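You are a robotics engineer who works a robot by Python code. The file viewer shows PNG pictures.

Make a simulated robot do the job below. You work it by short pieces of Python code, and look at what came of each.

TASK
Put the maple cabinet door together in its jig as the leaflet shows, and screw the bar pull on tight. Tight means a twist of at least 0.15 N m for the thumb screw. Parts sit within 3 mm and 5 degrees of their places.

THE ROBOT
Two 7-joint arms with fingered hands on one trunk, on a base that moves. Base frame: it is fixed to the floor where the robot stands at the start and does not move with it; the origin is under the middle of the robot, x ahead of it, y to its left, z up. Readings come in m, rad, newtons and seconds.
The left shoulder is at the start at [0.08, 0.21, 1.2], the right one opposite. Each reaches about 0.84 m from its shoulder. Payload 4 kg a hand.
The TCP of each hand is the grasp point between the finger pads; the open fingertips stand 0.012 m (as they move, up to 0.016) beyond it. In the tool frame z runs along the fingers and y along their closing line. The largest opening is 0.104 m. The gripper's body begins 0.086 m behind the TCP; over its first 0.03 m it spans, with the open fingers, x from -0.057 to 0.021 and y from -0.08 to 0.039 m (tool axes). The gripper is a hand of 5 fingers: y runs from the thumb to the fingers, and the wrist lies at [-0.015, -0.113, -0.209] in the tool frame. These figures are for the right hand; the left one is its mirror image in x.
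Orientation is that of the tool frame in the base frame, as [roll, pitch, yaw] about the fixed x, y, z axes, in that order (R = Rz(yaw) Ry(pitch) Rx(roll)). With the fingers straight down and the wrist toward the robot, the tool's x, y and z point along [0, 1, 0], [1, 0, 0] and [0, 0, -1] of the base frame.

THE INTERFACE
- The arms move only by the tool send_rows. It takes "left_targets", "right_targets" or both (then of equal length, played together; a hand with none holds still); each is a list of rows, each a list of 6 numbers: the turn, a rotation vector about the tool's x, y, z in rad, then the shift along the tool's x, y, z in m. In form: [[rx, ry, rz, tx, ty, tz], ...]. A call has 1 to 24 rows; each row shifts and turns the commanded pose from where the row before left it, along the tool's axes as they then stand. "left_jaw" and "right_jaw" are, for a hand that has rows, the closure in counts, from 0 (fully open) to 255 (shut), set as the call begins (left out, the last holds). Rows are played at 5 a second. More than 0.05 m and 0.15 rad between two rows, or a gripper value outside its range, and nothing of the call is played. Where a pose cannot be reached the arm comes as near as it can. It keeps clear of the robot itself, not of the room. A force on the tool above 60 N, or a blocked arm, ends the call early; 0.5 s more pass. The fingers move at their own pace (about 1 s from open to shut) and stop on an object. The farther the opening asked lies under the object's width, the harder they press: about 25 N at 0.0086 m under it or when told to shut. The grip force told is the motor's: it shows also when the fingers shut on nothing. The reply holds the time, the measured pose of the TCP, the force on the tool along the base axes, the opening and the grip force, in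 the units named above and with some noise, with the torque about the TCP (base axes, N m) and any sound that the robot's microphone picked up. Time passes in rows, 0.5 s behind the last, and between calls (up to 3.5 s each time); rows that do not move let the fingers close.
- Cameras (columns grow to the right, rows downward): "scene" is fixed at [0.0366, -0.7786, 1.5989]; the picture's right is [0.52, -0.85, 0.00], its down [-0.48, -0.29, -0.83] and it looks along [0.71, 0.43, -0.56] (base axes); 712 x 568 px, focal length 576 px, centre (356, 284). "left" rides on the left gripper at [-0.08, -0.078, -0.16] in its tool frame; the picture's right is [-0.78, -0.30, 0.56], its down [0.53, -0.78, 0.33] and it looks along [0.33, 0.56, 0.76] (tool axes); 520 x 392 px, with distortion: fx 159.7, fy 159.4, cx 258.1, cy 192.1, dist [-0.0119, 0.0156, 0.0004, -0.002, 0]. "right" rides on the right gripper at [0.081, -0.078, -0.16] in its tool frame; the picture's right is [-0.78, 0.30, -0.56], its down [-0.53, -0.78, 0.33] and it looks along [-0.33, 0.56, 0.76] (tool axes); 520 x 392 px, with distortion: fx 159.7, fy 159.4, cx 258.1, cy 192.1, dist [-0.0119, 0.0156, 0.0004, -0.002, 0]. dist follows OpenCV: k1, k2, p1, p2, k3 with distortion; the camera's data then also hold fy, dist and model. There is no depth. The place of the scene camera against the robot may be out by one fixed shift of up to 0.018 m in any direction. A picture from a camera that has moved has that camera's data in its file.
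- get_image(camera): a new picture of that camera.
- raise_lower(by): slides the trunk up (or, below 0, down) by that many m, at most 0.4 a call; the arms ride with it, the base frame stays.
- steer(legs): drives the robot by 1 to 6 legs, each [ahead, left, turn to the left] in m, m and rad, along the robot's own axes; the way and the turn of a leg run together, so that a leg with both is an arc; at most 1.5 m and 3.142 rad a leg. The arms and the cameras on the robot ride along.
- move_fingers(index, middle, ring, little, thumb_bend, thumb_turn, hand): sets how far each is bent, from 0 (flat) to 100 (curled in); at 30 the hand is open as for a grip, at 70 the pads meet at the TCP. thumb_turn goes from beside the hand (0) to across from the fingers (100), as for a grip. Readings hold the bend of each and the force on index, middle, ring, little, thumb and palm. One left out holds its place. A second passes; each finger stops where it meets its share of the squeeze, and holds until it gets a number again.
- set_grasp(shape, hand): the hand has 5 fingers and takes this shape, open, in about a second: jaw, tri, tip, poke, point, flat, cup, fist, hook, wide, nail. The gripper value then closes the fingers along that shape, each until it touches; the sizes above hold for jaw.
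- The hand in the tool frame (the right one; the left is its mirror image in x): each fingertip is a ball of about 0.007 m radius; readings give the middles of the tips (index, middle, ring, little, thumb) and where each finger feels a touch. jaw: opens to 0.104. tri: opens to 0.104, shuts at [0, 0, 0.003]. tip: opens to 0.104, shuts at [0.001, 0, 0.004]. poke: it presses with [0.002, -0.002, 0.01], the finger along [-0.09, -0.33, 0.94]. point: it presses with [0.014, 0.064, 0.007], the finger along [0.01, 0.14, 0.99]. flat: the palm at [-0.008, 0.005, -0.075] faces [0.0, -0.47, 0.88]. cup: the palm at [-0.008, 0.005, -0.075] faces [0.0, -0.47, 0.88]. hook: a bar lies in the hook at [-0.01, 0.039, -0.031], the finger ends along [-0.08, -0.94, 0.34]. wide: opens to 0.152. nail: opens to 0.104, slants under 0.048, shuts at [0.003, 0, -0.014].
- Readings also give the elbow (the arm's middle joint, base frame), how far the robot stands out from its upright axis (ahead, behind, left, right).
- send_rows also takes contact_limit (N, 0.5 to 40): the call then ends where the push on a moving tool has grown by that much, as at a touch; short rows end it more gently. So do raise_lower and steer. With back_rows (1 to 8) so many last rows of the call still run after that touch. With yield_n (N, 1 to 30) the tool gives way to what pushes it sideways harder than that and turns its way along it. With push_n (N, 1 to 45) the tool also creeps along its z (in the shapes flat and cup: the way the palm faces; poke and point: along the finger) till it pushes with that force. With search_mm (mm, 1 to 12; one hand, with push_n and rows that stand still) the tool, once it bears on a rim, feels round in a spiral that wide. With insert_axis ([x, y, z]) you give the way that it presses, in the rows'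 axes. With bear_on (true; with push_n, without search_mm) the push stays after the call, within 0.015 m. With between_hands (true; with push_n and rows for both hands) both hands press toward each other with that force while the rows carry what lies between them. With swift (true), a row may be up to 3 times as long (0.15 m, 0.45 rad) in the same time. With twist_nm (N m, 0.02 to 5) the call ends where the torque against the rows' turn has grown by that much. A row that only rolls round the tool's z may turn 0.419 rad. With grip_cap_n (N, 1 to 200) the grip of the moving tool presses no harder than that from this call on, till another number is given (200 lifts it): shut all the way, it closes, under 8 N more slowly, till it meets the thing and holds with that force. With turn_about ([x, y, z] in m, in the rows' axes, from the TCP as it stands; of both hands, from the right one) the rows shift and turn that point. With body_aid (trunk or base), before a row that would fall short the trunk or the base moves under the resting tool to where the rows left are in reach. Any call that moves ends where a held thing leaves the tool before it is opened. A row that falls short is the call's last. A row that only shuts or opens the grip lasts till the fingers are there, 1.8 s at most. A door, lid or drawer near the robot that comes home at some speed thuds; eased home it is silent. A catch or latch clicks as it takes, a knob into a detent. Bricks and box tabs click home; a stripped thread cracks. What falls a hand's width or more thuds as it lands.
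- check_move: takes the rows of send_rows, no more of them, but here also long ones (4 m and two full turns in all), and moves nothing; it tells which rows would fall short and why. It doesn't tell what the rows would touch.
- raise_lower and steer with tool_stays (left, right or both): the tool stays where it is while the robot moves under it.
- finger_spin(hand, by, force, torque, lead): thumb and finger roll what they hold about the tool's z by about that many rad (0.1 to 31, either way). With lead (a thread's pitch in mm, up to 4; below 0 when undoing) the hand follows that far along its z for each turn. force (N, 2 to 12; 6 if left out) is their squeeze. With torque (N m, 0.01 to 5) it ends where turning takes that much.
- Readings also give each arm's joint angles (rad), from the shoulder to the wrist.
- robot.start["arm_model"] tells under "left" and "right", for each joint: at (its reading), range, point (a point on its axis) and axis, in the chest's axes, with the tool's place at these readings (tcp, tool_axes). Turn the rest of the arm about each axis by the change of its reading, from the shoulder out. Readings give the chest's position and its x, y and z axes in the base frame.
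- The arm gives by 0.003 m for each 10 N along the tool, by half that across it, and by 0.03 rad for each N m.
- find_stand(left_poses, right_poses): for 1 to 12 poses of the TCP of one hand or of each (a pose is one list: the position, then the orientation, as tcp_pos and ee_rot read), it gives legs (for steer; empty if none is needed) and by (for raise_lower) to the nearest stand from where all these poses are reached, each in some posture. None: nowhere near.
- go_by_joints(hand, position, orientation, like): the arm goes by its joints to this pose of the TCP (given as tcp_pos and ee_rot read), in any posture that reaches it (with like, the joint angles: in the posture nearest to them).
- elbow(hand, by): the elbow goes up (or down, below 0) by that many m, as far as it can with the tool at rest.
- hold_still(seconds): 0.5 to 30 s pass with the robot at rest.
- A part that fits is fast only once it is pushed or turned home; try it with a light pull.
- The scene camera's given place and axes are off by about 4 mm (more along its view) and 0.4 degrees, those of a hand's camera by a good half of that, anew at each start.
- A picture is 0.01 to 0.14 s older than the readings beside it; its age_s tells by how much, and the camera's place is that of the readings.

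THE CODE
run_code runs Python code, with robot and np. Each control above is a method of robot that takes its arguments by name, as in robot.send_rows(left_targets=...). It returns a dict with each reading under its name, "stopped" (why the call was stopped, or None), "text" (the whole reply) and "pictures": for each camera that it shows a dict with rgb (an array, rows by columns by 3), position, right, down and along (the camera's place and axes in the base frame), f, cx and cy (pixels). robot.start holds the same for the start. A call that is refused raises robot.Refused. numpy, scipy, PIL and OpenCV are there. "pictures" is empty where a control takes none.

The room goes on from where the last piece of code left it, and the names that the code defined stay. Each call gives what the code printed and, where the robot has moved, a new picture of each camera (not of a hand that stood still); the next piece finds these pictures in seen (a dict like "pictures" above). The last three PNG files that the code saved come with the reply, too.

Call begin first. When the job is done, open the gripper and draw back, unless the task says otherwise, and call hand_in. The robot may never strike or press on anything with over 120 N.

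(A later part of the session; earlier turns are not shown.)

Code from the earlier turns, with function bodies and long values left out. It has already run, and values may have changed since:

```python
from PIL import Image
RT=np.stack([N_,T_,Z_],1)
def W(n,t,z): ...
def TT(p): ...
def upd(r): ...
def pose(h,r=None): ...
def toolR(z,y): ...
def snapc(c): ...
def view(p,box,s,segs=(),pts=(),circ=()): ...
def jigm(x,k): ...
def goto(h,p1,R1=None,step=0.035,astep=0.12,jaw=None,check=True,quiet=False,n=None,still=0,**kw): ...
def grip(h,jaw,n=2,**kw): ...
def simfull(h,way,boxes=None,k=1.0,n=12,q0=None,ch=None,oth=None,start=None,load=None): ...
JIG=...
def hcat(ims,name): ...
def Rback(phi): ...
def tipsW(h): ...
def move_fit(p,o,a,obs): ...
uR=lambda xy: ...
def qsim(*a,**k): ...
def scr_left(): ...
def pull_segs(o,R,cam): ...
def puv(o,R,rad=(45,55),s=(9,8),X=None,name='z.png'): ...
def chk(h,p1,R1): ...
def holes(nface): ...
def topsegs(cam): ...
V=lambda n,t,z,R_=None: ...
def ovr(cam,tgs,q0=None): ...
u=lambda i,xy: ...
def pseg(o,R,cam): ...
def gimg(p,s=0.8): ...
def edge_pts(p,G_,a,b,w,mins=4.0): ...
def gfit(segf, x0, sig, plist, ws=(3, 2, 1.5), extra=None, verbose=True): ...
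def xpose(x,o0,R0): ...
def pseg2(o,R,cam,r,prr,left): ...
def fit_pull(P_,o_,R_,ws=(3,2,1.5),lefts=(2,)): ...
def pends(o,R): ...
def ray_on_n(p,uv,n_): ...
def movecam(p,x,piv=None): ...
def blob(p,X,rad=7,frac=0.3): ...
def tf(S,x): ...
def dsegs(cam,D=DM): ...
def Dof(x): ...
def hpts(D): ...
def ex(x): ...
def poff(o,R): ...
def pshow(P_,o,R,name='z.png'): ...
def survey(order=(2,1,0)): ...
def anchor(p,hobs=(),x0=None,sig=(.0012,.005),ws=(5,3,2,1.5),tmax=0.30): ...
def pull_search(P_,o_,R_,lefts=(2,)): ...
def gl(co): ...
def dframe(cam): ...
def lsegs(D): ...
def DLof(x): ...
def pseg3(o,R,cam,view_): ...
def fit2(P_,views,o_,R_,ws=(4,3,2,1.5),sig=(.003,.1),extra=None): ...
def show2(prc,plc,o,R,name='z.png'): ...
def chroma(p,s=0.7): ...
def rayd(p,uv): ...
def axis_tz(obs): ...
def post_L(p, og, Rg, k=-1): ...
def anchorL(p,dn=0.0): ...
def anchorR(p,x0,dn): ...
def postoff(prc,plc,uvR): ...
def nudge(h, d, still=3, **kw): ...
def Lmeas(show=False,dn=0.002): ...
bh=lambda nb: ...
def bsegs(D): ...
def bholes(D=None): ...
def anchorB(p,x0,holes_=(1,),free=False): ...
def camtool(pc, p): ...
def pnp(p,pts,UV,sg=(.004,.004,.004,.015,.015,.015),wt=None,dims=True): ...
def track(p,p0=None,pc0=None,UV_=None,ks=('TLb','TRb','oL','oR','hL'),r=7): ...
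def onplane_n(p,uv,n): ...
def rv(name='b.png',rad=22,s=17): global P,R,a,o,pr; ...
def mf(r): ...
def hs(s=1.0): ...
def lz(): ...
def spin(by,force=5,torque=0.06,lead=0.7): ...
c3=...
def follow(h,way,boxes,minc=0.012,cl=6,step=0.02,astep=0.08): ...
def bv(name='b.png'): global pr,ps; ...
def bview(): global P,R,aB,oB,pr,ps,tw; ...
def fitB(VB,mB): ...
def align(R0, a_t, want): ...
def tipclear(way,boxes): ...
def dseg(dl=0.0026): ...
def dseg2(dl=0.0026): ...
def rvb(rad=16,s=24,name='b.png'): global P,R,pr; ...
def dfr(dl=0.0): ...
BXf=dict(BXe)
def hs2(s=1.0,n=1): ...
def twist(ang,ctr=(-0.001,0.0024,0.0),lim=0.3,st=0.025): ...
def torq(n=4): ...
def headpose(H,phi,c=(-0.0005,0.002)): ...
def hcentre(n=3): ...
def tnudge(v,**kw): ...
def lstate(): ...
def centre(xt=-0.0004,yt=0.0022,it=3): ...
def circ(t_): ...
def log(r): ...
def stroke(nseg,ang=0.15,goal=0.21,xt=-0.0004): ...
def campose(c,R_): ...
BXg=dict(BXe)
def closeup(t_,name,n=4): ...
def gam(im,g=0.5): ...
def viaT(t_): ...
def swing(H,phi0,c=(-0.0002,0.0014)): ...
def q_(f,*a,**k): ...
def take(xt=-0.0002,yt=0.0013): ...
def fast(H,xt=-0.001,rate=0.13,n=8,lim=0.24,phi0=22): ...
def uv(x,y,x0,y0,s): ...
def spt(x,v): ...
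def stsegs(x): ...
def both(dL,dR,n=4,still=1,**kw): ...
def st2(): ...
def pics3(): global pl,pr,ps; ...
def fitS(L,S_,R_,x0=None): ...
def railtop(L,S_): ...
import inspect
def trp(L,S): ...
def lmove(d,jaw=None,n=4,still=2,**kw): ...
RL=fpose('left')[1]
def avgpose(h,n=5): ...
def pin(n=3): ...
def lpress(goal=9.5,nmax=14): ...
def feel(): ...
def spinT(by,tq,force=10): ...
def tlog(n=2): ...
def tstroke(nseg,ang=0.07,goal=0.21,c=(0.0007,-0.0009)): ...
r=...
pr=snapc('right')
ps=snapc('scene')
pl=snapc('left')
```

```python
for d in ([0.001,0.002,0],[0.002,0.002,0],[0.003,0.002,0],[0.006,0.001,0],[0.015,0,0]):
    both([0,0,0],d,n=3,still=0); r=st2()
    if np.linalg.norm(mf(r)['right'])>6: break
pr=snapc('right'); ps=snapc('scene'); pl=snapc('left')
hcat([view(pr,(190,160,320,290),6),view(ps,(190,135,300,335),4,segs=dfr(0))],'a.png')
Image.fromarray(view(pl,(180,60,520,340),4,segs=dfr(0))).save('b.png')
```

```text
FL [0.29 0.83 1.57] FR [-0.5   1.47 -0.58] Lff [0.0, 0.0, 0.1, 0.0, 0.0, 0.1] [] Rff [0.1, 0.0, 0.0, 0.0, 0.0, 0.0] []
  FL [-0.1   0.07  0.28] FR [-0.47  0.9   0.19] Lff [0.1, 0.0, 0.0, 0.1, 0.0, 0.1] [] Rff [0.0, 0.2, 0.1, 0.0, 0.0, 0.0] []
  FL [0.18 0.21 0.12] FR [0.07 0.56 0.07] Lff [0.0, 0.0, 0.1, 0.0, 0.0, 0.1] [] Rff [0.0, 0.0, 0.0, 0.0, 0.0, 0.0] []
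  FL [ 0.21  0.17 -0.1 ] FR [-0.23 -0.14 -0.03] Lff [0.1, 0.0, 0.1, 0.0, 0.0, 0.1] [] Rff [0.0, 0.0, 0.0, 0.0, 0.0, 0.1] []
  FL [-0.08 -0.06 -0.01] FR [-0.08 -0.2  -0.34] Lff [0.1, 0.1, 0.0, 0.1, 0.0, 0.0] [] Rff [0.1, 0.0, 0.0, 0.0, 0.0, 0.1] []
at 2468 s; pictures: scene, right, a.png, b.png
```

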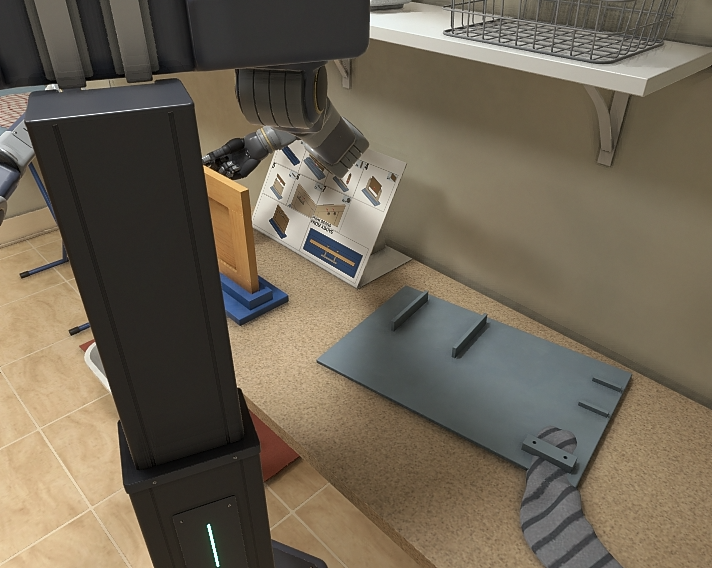

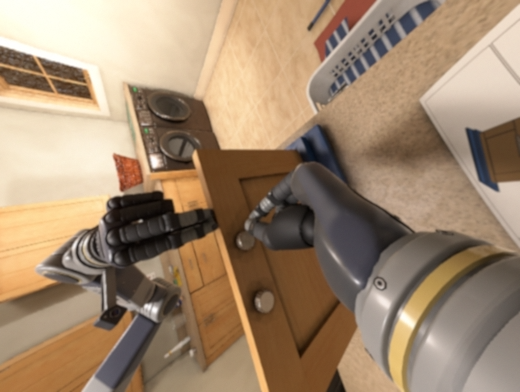

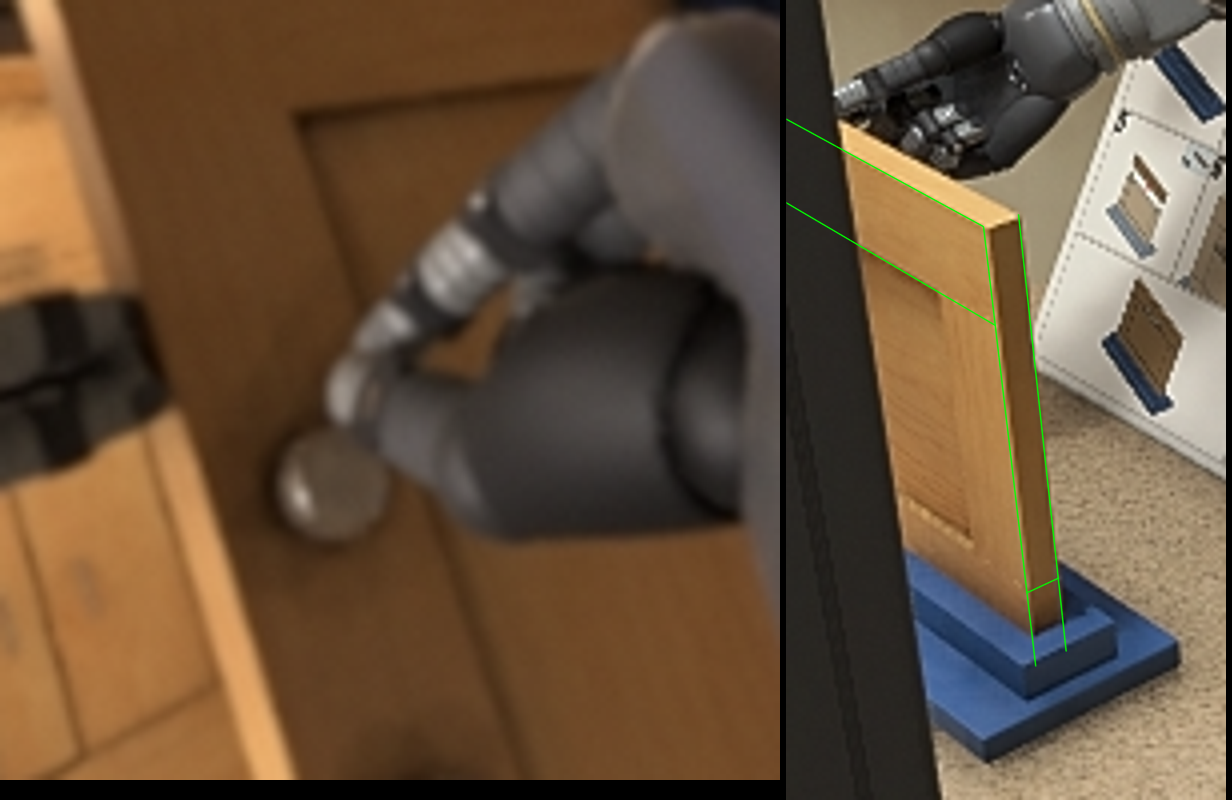

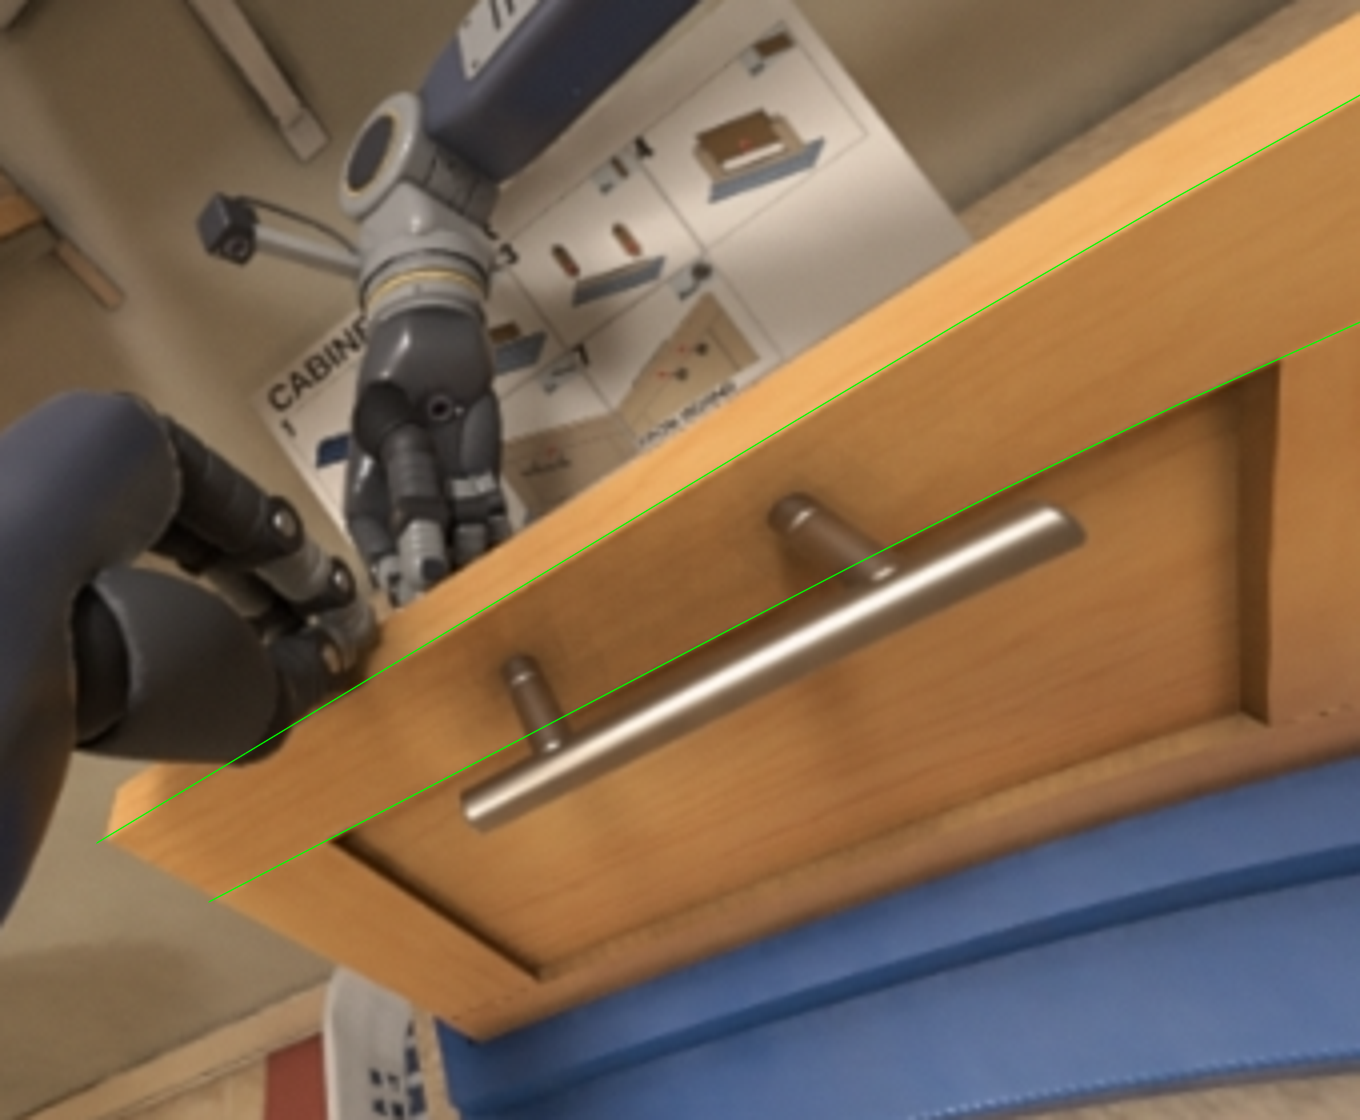

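```python
r=goto('right',W(0.85,0.355,1.117),Rback(42),step=0.006,contact_limit=3)
grip('right',170,5,grip_cap_n=5)
wayA=[(W(0.85,0.31,1.117),Rback(35)),(W(0.84,0.2725,1.1165),Rback(28)),(W(0.8005,0.2725,1.1165),Rback(28)),(W(0.8005,0.2725,1.1165),Rback(48))]
o=simfull('right',wayA,boxes=BXf)
print(np.round(TT(pose('left')[0]),4))
```

```text
right T [0.8499 0.3548 1.1166] z [-1.     0.004  0.001] y [ 0.002  0.741 -0.672] F [-0.7 -0.5 -0.1] M [ 0.02 -0.01 -0.02] op 0.0 gf 1.9 | stop: None
right T [0.8498 0.355  1.1166] z [-1.     0.004  0.001] y [ 0.002  0.739 -0.673] F [-0.2  0.7 -0.2] M [-0.01 -0.    0.02] op 0.0335 gf 0.0 | stop: None
  fingers [0.1, 0.1, 0.0, 0.1, 0.0, 0.1] bend [56.0, 93.0, 95.0, 96.0, 57.0, 100.0] tips [[0.8, 23.5, 4.4], [-9.1, -4.1, -47.2], [-25.3, -7.4, -54.3], [-36.2, -8.6, -62.2], [0.2, -25.2, 3.3]]
  sim [ 0.79  0.89 -0.93  0.72  1.91 -1.55  0.34] clear (0.01, 'leaf13') other 0.056 err 0.0001 jm 0.46
  sim [ 0.94  0.76 -0.94  0.91  1.88 -1.56  0.28] clear (0.01, 'leaf13') other 0.069 err 0.0001 jm 0.45
  sim [ 0.98  0.67 -0.98  1.08  1.83 -1.49  0.35] clear (0.016, 'leaf12') other 0.074 err 0.0000 jm 0.46
  sim [ 0.96  0.78 -1.06  1.1   1.76 -1.54  0.72] clear (0.049, 'leaf12') other 0.076 err 0.0001 jm 0.47
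[0.7778 0.3886 1.1524]
at 2471 s; pictures: scene, right
```

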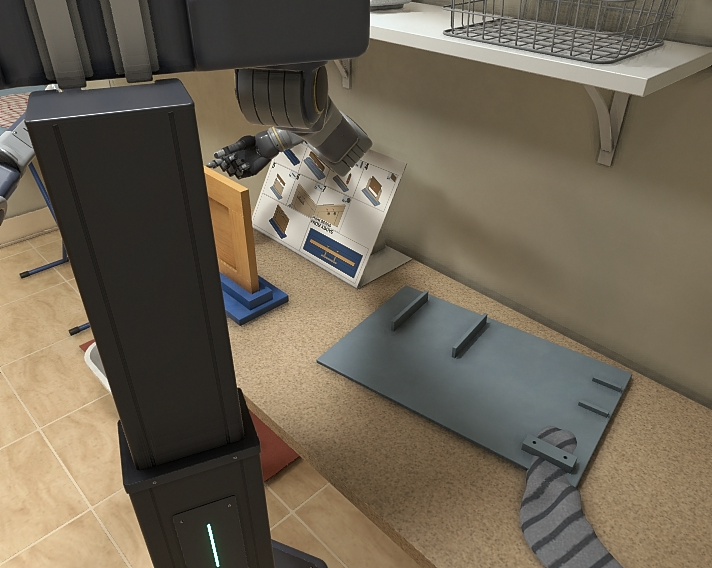

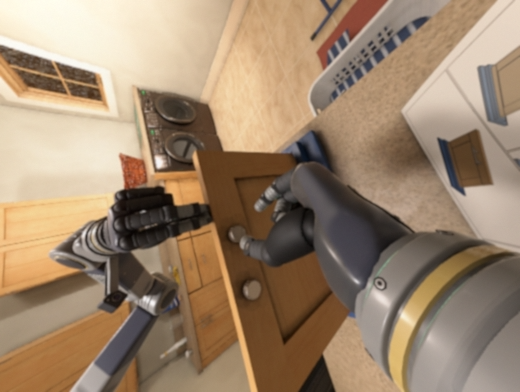

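```python
wayA=[(W(0.828,0.35,1.117),Rback(42)),(W(0.828,0.2725,1.1165),Rback(42)),(W(0.818,0.2725,1.1165),Rback(28))]
lmove([0,0,0.012],n=6,still=0)
ok=follow('right',wayA,BXf,0.018,3,0.006,0.06)
if ok:
    r=goto('left',W(0.7752,0.313,1.164),RL,step=0.008,contact_limit=3)
    p_=avgpose('left',3); lmove([0.7750-p_[0],0,1.157-p_[2]],n=4,still=0); lpress(11)
ps=snapc('scene'); pl=snapc('left'); hcat([view(pl,(180,100,480,340),3,segs=dfr(0)),view(ps,(190,135,300,335),4,segs=dfr(0))],'a.png')
```

```text
right T [0.8284 0.3491 1.1181] z [-1.    -0.005  0.001] y [-0.004  0.749 -0.663] F [ 0.1 -0.7 -0.2] M [ 0.01 -0.02 -0.03] op 0.0335 gf 0.0 | stop: None
    q [ 0.65  0.96 -0.94  0.65  1.9  -1.5   0.46] clear (0.038, 'leaf13') Lff  Lp [0.7778 0.3877 1.1633] ch 1.402
right T [0.8277 0.2728 1.116 ] z [-1.    -0.001 -0.002] y [ 0.001  0.744 -0.668] F [ 0.8 -0.1  0.7] M [-0.   -0.03  0.02] op 0.0335 gf 0.1 | stop: None
    q [ 0.95  0.81 -1.03  1.    1.83 -1.55  0.56] clear (0.037, 'leaf13') Lff  Lp [0.7779 0.3878 1.1632] ch 1.401
right T [0.8187 0.2726 1.1167] z [-1.     0.002 -0.002] y [ 0.002  0.883 -0.47 ] F [-0.1  0.5  0. ] M [-0.01 -0.    0.05] op 0.0335 gf 0.1 | stop: None
    q [ 0.98  0.72 -1.01  1.02  1.88 -1.5   0.33] clear (0.035, 'leaf12') Lff  Lp [0.7779 0.3877 1.1634] ch 1.401
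left T [0.7751 0.3143 1.1644] z [ 0.413 -0.017 -0.911] y [ 0.91  -0.027  0.413] F [-0.3  0.2  0.7] M [ 0.03  0.01 -0.03] op 0.0003 gf 10.0 | stop: None
  FL [-0.16 -1.18 12.18] [0.7746 0.3136 1.152 ]
at 2500 s; pictures: scene, right, left, a.png
```

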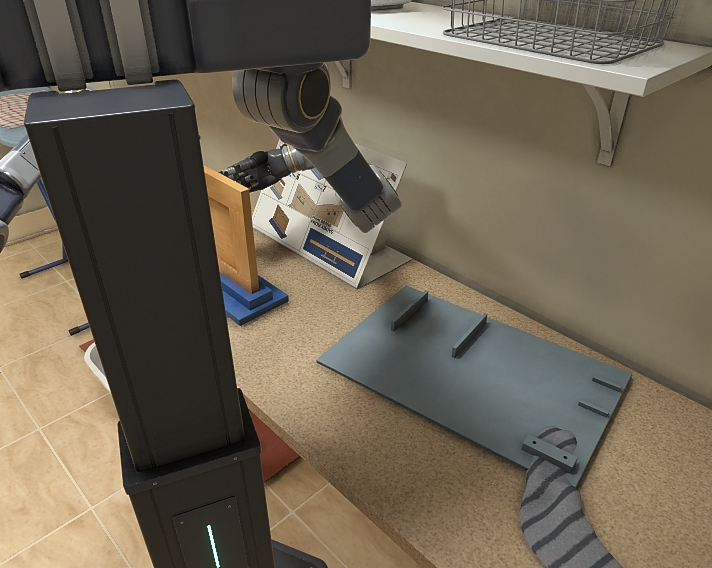

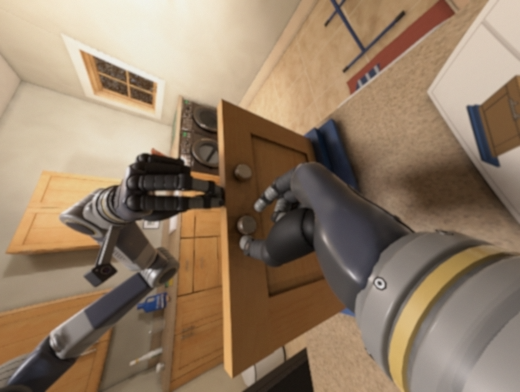

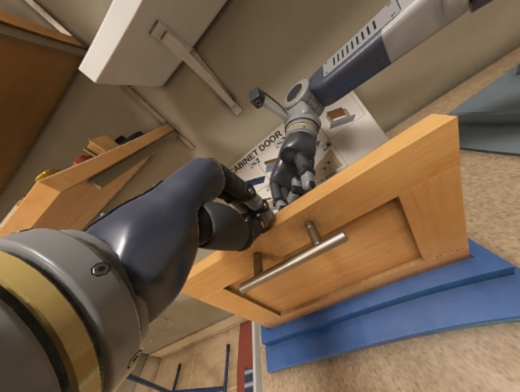

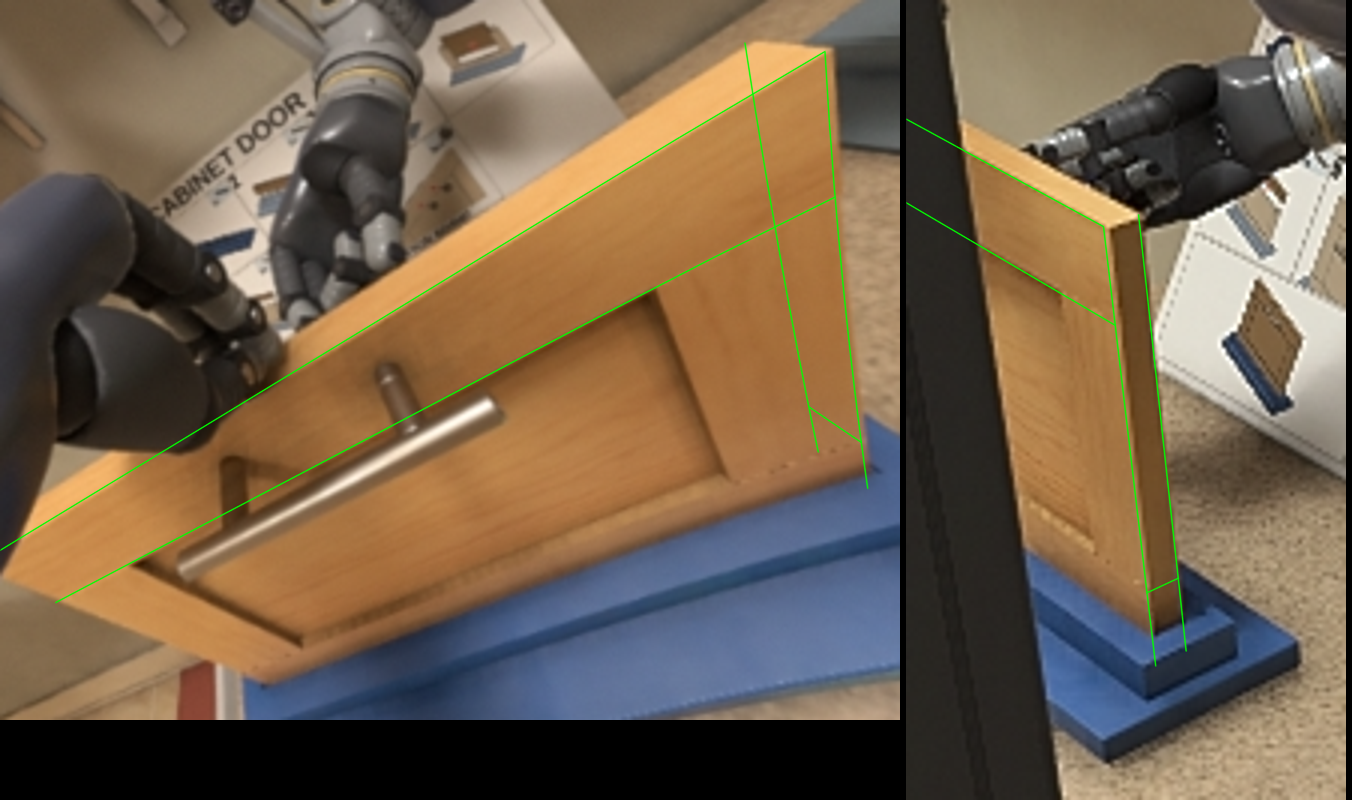

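```python
p_=avgpose('right',3); print(p_)
both([0,0,0],[0.803-p_[0],0.2718-p_[1],1.1163-p_[2]],n=8,still=0,contact_limit=2)
feel()
both([0,0,0],[0.0017,0,0],n=2,still=0)
q_(grip,'right',255,6,grip_cap_n=5); T_o,P_o,F_o=pin(6)
hx=np.mean(P_o[:,0])+3.0*np.mean(T_o[:,0]-P_o[:,0]); print('head x',hx,'y',T_o[:,1].mean())
pr=snapc('right'); Image.fromarray(view(pr,(210,180,300,270),12)).save('a.png')
```

```text
[0.8166 0.2722 1.1173]
  FL [-0.47 -0.75 12.13] FR [0.67 0.1  0.07] Lff [0.0, 0.0, 0.0, 0.0, 0.1, 0.1] [] Rff [0.1, 0.0, 0.1, 0.0, 0.4, 0.0] [[4, -28, 12]]
[0.7998 0.2715 1.1157]
   touch [[0.1, 10.0, 3.8], [1.3, -11.0, 3.1]] tips [[1.5, 15.5, 4.3], [0.0, -17.3, 2.2]] Ftool [-0.2 -1.2 -0.1] ff 4.7 5.7 op 0.0158 FL [ 0.05 -0.2  11.51]
head x 0.0006000000000000002 y -0.0005166666666666679
at 2520 s; pictures: scene, right, a.png
```

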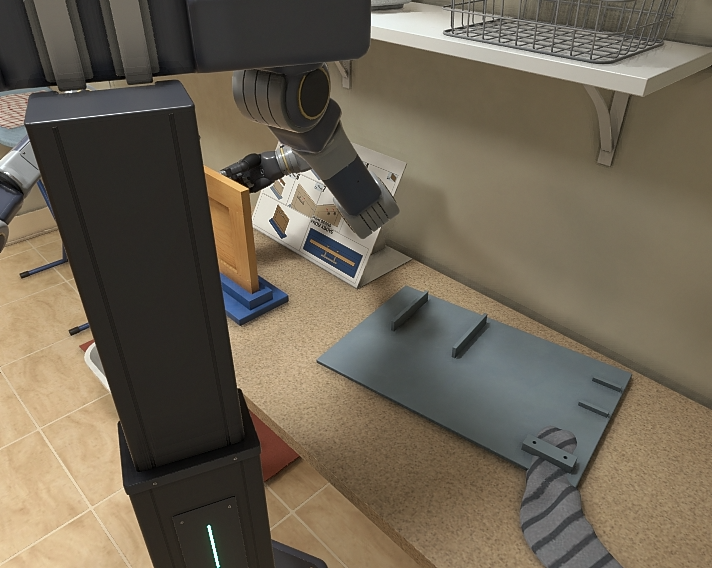

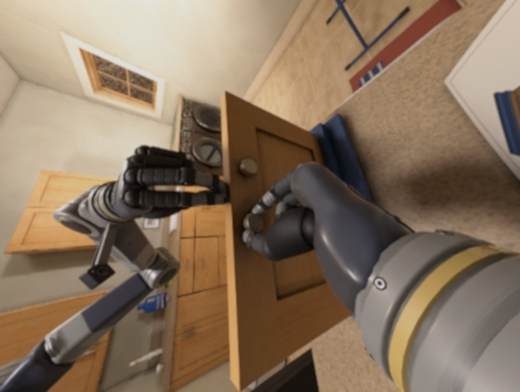

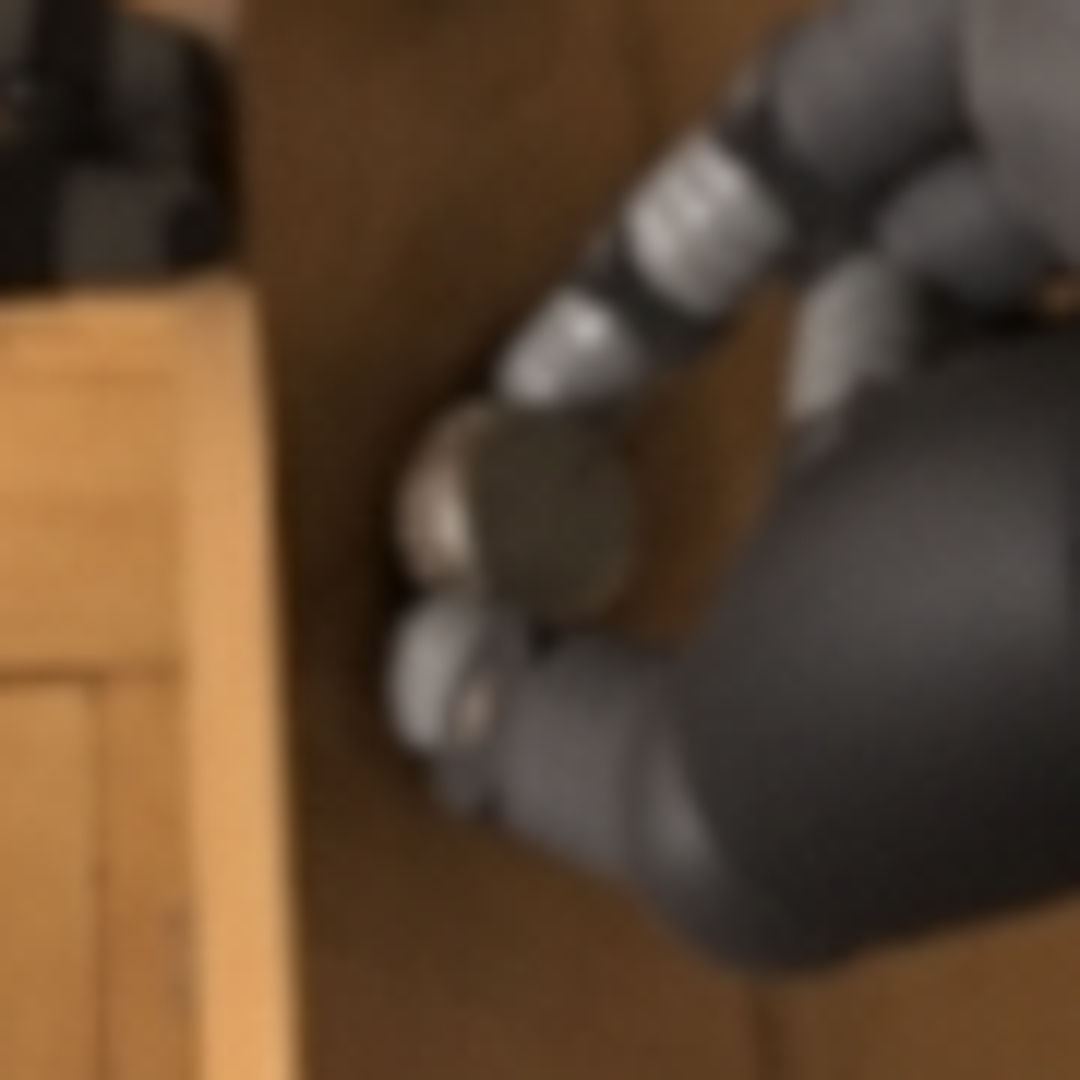

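```python
q_(grip,'right',255,3,grip_cap_n=14); o=pin(1)
q_(grip,'right',255,3,grip_cap_n=200); Ms,F,T,P=tlog(3)
if T is not None and abs(T[:,0].mean())<0.0022 and np.linalg.norm(F[:2])<3:
    cA=(float(T[:,0].mean()),float(T[:,1].mean()))
    H=tstroke(6,ang=0.065,goal=0.205,c=cA)
    Ms,F,T,P=tlog(2)
    if T is not None:
        back=min(0.18,0.05*len(H))
        r=upd(robot.send_rows(right_targets=[[0,0,-back/3,0,0,0]]*3,turn_about=[cA[0],cA[1],0.0]))
        tlog(1)
r=q_(grip,'right',255,2,grip_cap_n=4); o=pin(1)
```

```text
touch [[0.0, 10.1, 4.0], [1.1, -10.7, 3.8]] tips [[0.6, 13.3, 3.7], [0.1, -15.6, 3.4]] Ftool [ 0.1 -1.1  1.1] ff 12.7 13.7 op 0.0159 FL [ 0.87 -0.47 11.37]
  phi 28.0 M 0.041 F [ 0.1 -2.1  1.1] touch [[0.2, 11.4, 4.0], [0.1, -11.1, 3.3]] tips x [0.6 0.1] ff 23.0 24.7 FL [ 0.9  0.  11.5]
  phi 31.7 M -0.026 F [-0.7 -1.2  1.9] touch [[0.6, 11.2, 4.0], [0.0, -10.9, 3.0]] tips x [ 0.6 -1. ] ff 22.9 23.9 FL [ 1.5 -0.2 11.4]
  phi 35.5 M 0.053 F [-1.1 -2.7  1.6] touch [[1.1, 9.6, 3.4], [-1.2, -10.8, 3.3]] tips x [ 0.6 -1.1] ff 21.3 25.3 FL [ 1.3  0.  11.4]
  phi 39.1 M 0.110 F [-1.3 -1.6 -0.1] touch [[1.0, 10.8, 3.8], [-0.8, -10.8, 2.9]] tips x [ 0.6 -2.4] ff 22.7 24.8 FL [-0.5  0.  12.1]
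  phi 42.8 M 0.216 F [-1.6 -1.7  0.3] touch [[0.8, 10.8, 4.1], [0.2, -11.2, 2.9]] tips x [ 0.6 -2.4] ff 23.7 25.9 FL [ 0.  -0.2 12. ]
  phi 42.8 M 0.198 F [-1.2 -1.4 -0.4] touch [[0.7, 11.0, 3.7], [-0.2, -11.3, 2.9]] tips x [ 0.6 -1.8] ff 23.9 26.1 FL [-0.6  0.2 11.7]
  phi 32.8 M 0.084 F [-2.3 -2.2 -0.2] touch [[1.2, 10.9, 3.9], [2.3, -11.0, 4.2]] tips x [0.6 1.6] ff 23.1 23.8 FL [-1.1  0.1 12.8]
   touch [[1.1, 11.5, 3.8], [2.2, -11.0, 2.4]] tips [[-0.1, 16.5, 4.4], [-0.2, -16.1, 2.9]] Ftool [-1.2 -1.6  0.1] ff 4.9 4.7 op 0.0166 FL [-0.73  0.34 11.89]
at 2535 s; pictures: scene, right
```

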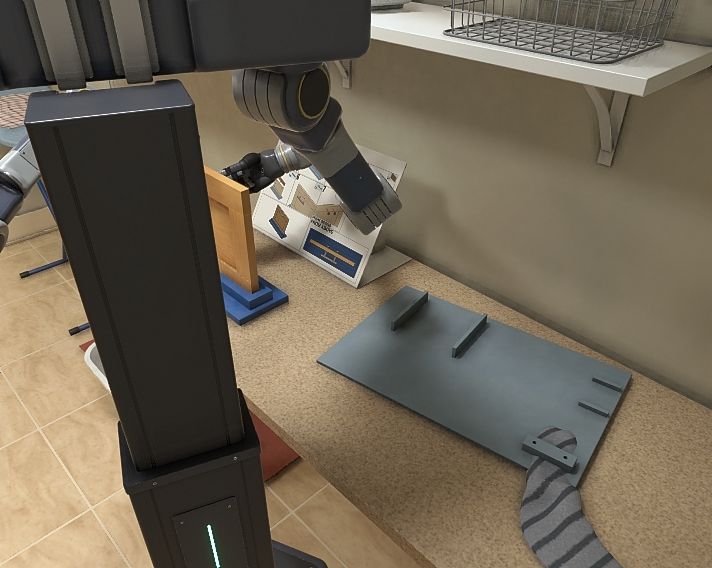

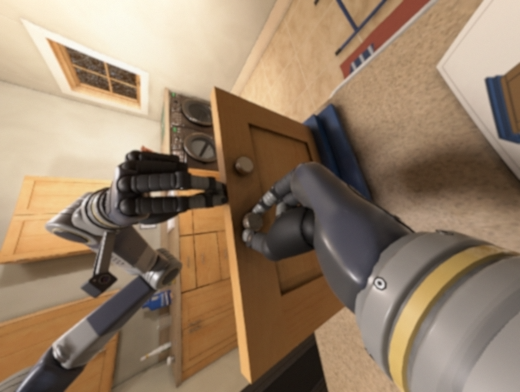

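```python
q_(grip,'right',170,4); r=st2()
if max(r['right_finger forces'])<0.5:
    both([0,0,0],[0.018,0,0],n=6,still=0); r=st2()
ps=snapc('scene'); pl=snapc('left'); hcat([view(pl,(180,100,480,340),3,segs=dfr(0)),view(ps,(190,135,300,335),4,segs=dfr(0))],'a.png')
print(len(c3)); 
for p_,R_w in c3: print(np.round(TT(p_),3),np.round(RT.T@R_w[:,2],2),np.round(RT.T@R_w[:,1],2))
```

```text
FL [-0.36 -0.03 11.91] FR [-0.12  0.41  0.2 ] Lff [0.0, 0.0, 0.0, 0.0, 0.1, 0.0] [] Rff [0.0, 0.0, 0.0, 0.0, 0.1, 0.0] []
  FL [-0.17 -0.13 11.91] FR [-0.07 -0.35 -0.42] Lff [0.0, 0.0, 0.0, 0.0, 0.0, 0.0] [] Rff [0.1, 0.0, 0.0, 0.0, 0.0, 0.0] []
7
[0.87  0.25  1.125] [-0.86  0.1  -0.5 ] [ 0.25  0.94 -0.23]
[0.9   0.2   1.115] [-0.5   0.15 -0.85] [0.22 0.97 0.04]
[0.915 0.1   1.08 ] [-0.15  0.2  -0.97] [0.56 0.82 0.09]
[ 0.94 -0.02  1.05] [ 0.  0. -1.] [0.91 0.42 0.  ]
[ 0.95 -0.17  1.03] [ 0.  0. -1.] [ 0.98 -0.21  0.  ]
[ 0.91 -0.35  1.01] [ 0.  0. -1.] [ 0.71 -0.71  0.  ]
[ 0.866 -0.495  0.99 ] [ 0.  0. -1.] [ 0.5  -0.87  0.  ]
at 2540 s; pictures: scene, right, a.png
```

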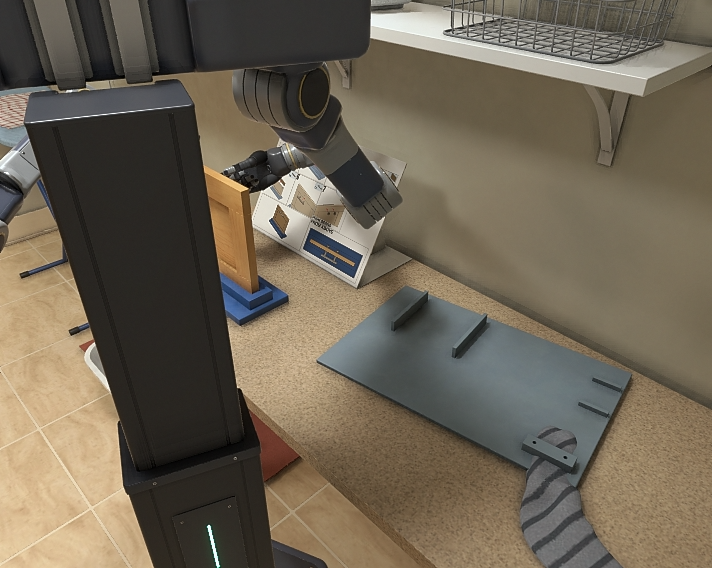

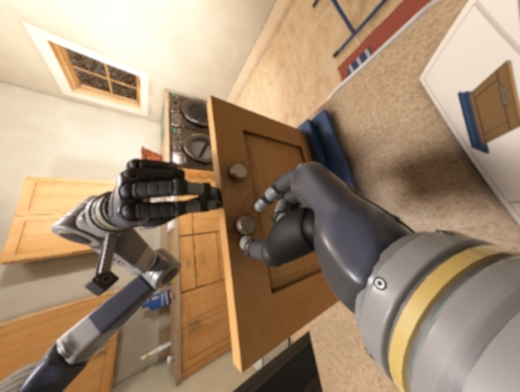

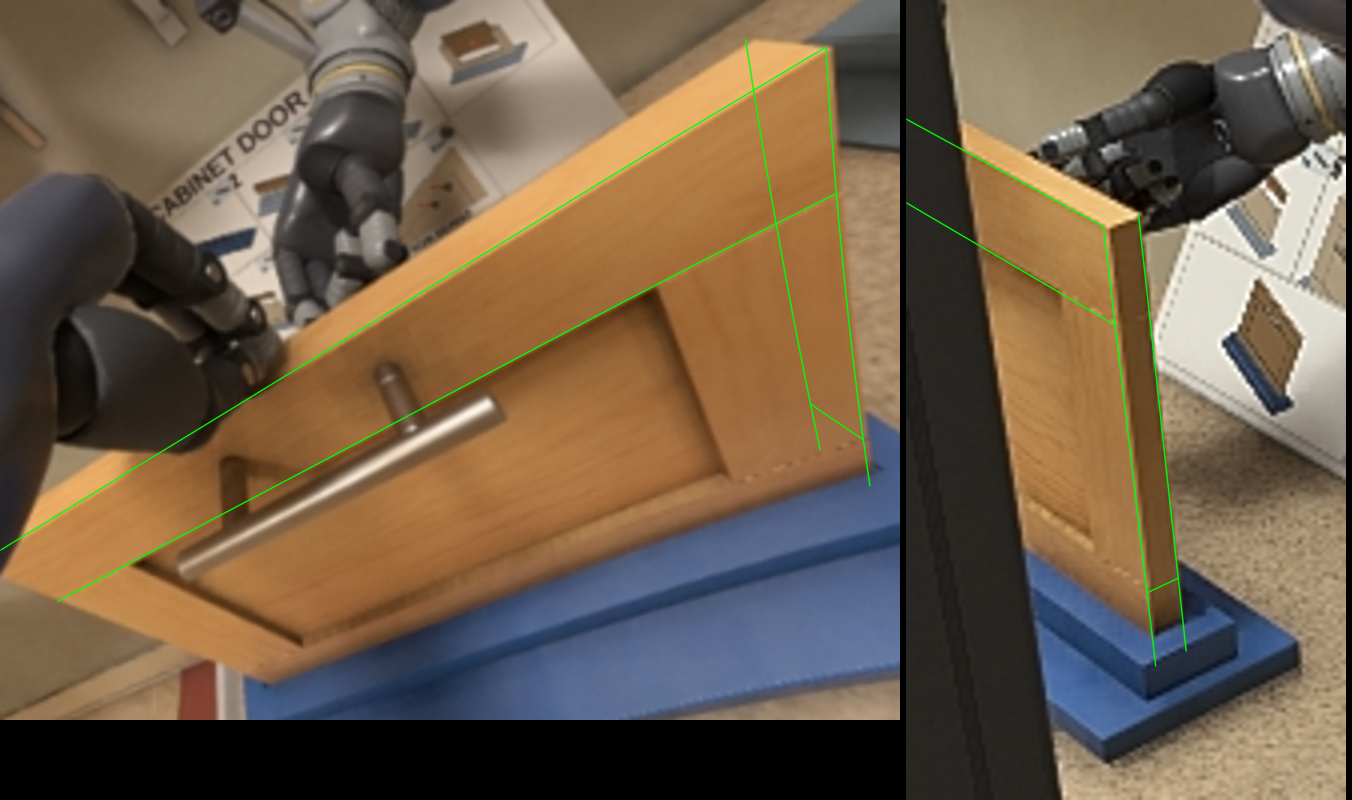

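```python
lmove([0,0,0.006],n=6,still=0); st2(); lmove([-0.01,0,0.025],n=5,still=0); st2()
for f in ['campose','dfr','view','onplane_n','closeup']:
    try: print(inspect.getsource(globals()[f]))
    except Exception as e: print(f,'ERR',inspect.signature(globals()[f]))
upd(robot.hold_still(seconds=1.0))
ps=snapc('scene'); pl=snapc('left'); hcat([view(pl,(170,100,490,360),3,segs=dfr(0)),view(ps,(190,135,300,335),4,segs=dfr(0))],'a.png')
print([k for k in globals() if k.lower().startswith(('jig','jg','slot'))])
```

```text
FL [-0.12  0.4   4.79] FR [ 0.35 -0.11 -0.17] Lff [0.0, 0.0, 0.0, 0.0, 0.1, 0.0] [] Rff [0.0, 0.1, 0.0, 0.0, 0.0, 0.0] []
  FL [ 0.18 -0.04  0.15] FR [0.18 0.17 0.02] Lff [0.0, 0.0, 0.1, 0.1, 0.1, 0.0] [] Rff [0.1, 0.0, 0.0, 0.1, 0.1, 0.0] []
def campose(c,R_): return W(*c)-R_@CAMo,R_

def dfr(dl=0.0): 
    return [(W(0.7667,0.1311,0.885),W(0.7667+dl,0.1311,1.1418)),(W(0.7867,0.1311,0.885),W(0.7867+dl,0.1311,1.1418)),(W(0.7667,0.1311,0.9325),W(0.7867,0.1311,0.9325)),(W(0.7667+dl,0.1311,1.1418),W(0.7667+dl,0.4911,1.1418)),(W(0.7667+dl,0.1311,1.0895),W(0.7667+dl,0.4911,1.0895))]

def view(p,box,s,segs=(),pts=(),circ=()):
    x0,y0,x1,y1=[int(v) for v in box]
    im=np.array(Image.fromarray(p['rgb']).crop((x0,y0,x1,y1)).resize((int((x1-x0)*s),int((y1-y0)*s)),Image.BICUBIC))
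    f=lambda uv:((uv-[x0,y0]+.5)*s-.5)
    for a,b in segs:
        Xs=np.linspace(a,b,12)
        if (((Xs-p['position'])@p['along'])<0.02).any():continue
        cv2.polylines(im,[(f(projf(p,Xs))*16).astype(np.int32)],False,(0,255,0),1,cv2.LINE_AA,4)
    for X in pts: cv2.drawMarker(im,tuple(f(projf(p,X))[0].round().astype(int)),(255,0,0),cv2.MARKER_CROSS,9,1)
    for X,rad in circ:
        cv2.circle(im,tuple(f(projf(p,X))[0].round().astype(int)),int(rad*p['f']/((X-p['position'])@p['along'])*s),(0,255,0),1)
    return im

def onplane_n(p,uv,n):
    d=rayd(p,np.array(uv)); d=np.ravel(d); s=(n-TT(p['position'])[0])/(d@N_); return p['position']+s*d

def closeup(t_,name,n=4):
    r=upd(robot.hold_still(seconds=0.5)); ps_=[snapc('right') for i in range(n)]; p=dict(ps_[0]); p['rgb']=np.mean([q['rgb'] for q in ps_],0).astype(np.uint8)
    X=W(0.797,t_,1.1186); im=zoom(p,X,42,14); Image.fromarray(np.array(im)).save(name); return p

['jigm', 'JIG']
at 2545 s; pictures: scene, left, a.png
```

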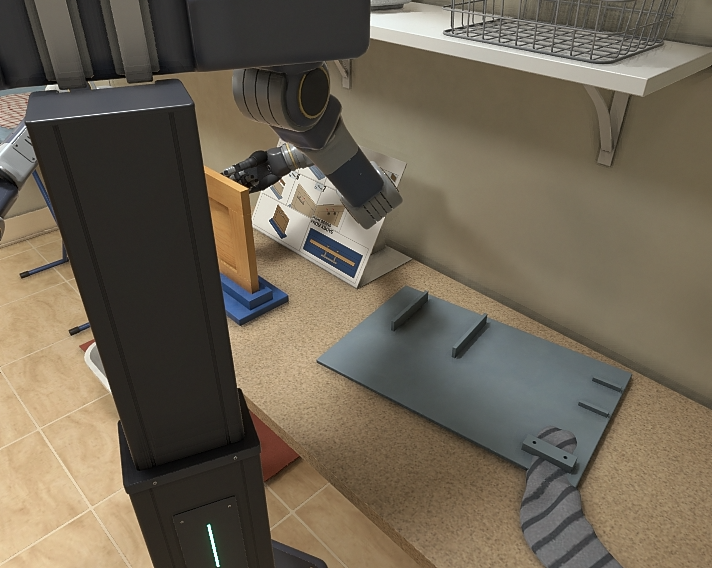

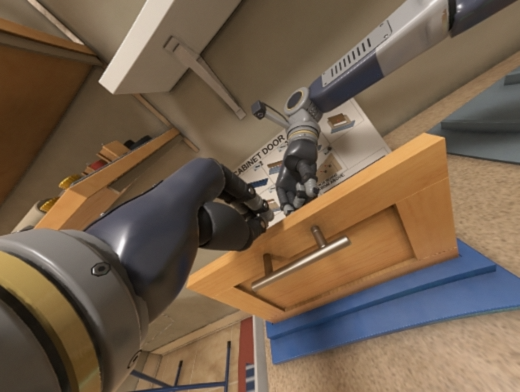

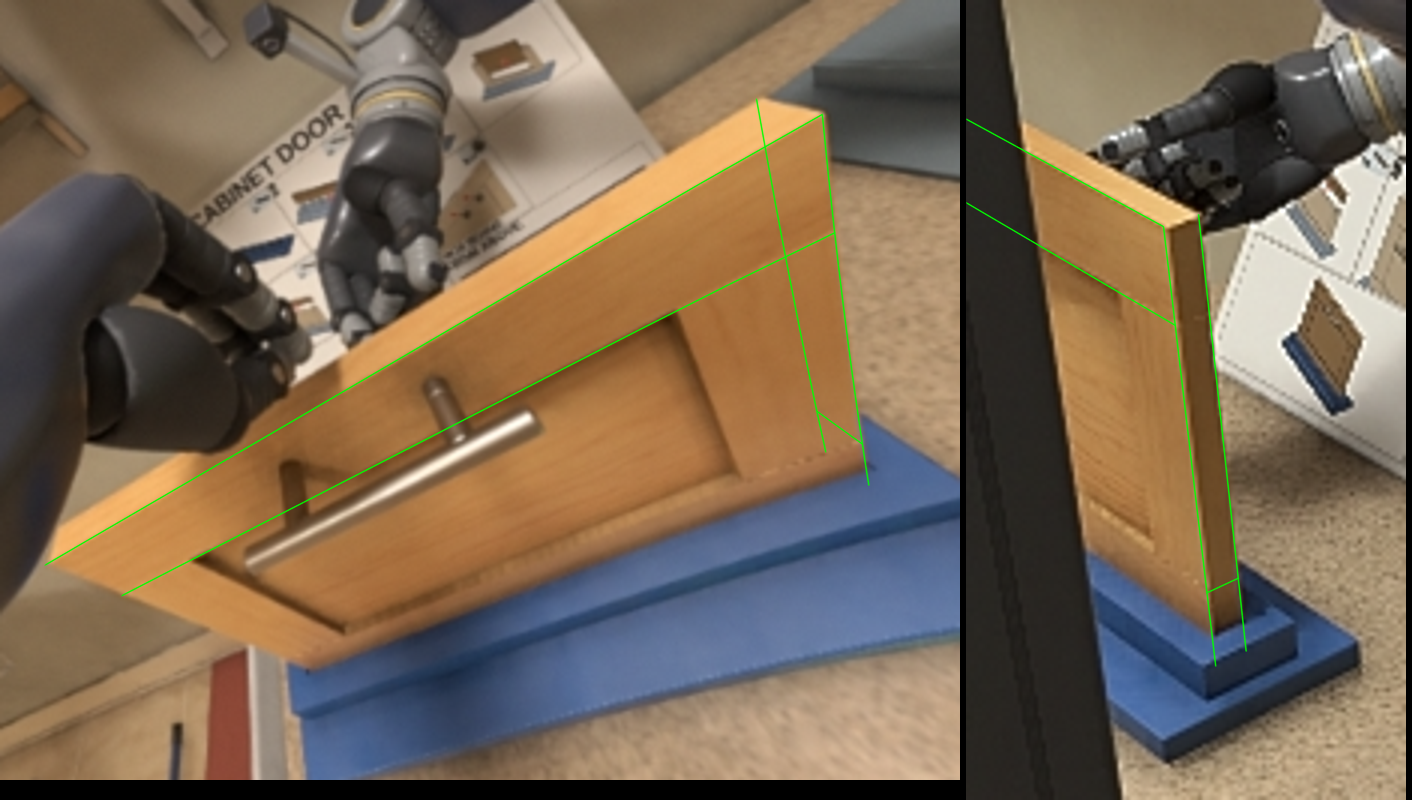

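```python
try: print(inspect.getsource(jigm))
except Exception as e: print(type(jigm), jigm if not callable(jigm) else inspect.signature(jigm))
print(type(JIG)); 
try:
    for a_,b_ in JIG[:30]: print(np.round(TT(a_),4),np.round(TT(b_),4))
except Exception as e: print(str(JIG)[:1500])
wayO=[(W(0.83,0.265,1.12),Rback(40))]+list(c3[:4])
o=simfull('right',wayO,boxes=BXg)
```

```text
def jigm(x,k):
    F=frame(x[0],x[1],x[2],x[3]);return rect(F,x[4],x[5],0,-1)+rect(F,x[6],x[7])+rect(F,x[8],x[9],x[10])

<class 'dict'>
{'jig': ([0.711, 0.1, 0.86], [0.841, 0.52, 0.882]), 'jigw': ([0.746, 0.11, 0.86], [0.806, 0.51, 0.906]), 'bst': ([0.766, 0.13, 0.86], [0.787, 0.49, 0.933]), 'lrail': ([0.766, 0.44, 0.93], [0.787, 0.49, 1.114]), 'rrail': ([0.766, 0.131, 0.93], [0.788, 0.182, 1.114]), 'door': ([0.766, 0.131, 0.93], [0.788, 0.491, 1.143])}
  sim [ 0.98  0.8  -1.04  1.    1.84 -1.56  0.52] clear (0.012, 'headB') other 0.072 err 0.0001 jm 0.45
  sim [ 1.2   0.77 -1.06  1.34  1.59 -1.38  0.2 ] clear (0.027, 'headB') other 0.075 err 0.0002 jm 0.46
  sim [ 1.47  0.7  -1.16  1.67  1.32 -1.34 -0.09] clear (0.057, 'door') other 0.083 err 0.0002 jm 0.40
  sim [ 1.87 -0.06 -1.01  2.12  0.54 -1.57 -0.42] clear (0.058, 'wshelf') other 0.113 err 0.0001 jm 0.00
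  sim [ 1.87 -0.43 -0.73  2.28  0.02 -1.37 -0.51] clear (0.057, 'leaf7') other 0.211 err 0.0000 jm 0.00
at 2545 s; pictures: none, as the robot has not moved
```

```python
wayO=[(W(0.835,0.262,1.12),Rback(42)),(W(0.85,0.2,1.125),Rback(55)),(W(0.86,0.12,1.13),toolR([-0.93,0.2,-0.3],[0.3,0.7,-0.6])),(W(0.87,0.04,1.13),toolR([-0.7,0.45,-0.55],[0.6,0.7,-0.3])),(W(0.86,-0.03,1.12),toolR([-0.4,0.6,-0.7],[0.8,0.55,0.0]))]
o=simfull('right',wayO,boxes=BXg)
print('left')
RL2=toolR([0.75,0.1,-0.65],[0.65,0,0.75])
wl=[(W(0.70,0.33,1.19),RL),(W(0.64,0.38,1.14),toolR([0.6,0.05,-0.8],[0.8,0,0.6])),(W(0.62,0.42,1.06),RL2)]
o=simfull('left',wl,boxes=BXg)
for p_,R_w in wl: print(np.round(TT(p_+R_w@np.array([-0.08,-0.078,-0.16])),3), np.round(RT.T@R_w@np.array([0.33,0.56,0.76]),2))
```

```text
sim [ 0.98  0.82 -1.04  0.99  1.84 -1.57  0.55] clear (0.013, 'headB') other 0.073 err 0.0001 jm 0.43
  sim [ 1.17  0.83 -1.12  1.13  1.78 -1.72  0.77] clear (0.027, 'headA') other 0.077 err 0.0001 jm 0.28
  sim [ 1.72  0.62 -1.2   1.65  1.52 -1.69  0.65] clear (0.042, 'leaf13') other 0.117 err 0.0000 jm 0.15
  sim [ 1.87  0.11 -0.65  1.99  1.11 -2.01  0.18] clear (0.056, 'wshelf') other 0.163 err 0.0036 jm 0.00
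  sim [ 1.87 -0.21 -0.15  2.17  1.06 -2.01 -0.35] clear (0.074, 'wshelf') other 0.230 err 0.0194 jm 0.00
left
  sim [ 0.32  0.75 -0.78  1.58  1.16 -1.17 -0.57] clear (0.013, 'pullpos') other 0.076 err 0.0000 jm 0.83
  sim [ 0.53  0.5  -0.7   1.5   1.39 -1.1  -1.09] clear (0.038, 'pullpos') other 0.112 err 0.0000 jm 0.85
  sim [ 0.5   0.44 -0.57  1.1   1.78 -1.11 -1.72] clear (0.021, 'pullpos') other 0.134 err 0.0000 jm 0.90
[0.561 0.255 1.305] [ 0.83  0.3  -0.47]
[0.484 0.292 1.218] [ 0.89  0.37 -0.26]
[0.455 0.324 1.1  ] [ 0.91  0.4  -0.05]
at 2545 s; pictures: none, as the robot has not moved
```

```python
def avgshot(c,n=4):
    L=[]
    for i in range(n):
        if i: upd(robot.hold_still(seconds=0.5))
        L.append(snapc(c))
    p=dict(L[0]); p['rgbf']=np.mean([q['rgb'] for q in L],0); p['rgb']=np.round(p['rgbf']).astype(np.uint8)
    for k in('position','right','down','along'): p[k]=np.mean([q[k] for q in L],0)
    return p
wl=[(W(0.71,0.33,1.205),RL),(W(0.64,0.38,1.16),toolR([0.6,0.05,-0.8],[0.8,0,0.6])),(W(0.60,0.43,1.08),toolR([0.68,0.05,-0.73],[0.73,0,0.68]))]
VL=[]
ok=follow('left',wl[:2],BXg,0.01,4,0.012,0.08); upd(robot.hold_still(seconds=0.6)); VL.append(avgshot('left'))
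ok=ok and follow('left',wl[2:],BXg,0.02,4,0.012,0.08); upd(robot.hold_still(seconds=0.6)); VL.append(avgshot('left'))
Image.fromarray(view(VL[0],(220,130,460,370),5)).save('a.png'); Image.fromarray(view(VL[1],(220,70,460,310),5)).save('b.png')
```

```text
left T [0.7093 0.3287 1.2058] z [ 0.408 -0.015 -0.913] y [ 0.912 -0.028  0.408] F [-0.4 -0.  -1.2] M [-0.01 -0.05  0.03] op 0.0003 gf 9.6 | stop: None
    q [ 0.29  0.79 -0.76  1.59  1.15 -1.19 -0.52] clear (0.063, 'pullpos') Lff  Lp [0.7093 0.3287 1.2058] ch 1.402
left T [0.6397 0.38   1.1603] z [ 0.594  0.054 -0.803] y [0.804 0.005 0.595] F [-0.4  0.8 -0.1] M [ 0.03 -0.02  0.  ] op 0.0003 gf 10.0 | stop: None
    q [ 0.54  0.52 -0.7   1.55  1.37 -1.13 -1.01] clear (0.059, 'pullpos') Lff  Lp [0.6397 0.38   1.1603] ch 1.403
left T [0.5993 0.4283 1.0801] z [ 0.682  0.048 -0.729] y [ 0.73  -0.002  0.683] F [-0.5 -0.3  0.6] M [ 0.03 -0.    0.01] op 0.0003 gf 9.6 | stop: None
    q [ 0.55  0.5  -0.58  1.16  1.64 -1.2  -1.52] clear (0.06, 'pullpos') Lff  Lp [0.5993 0.4283 1.0801] ch 1.403
at 2562 s; pictures: scene, left, a.png, b.png
```

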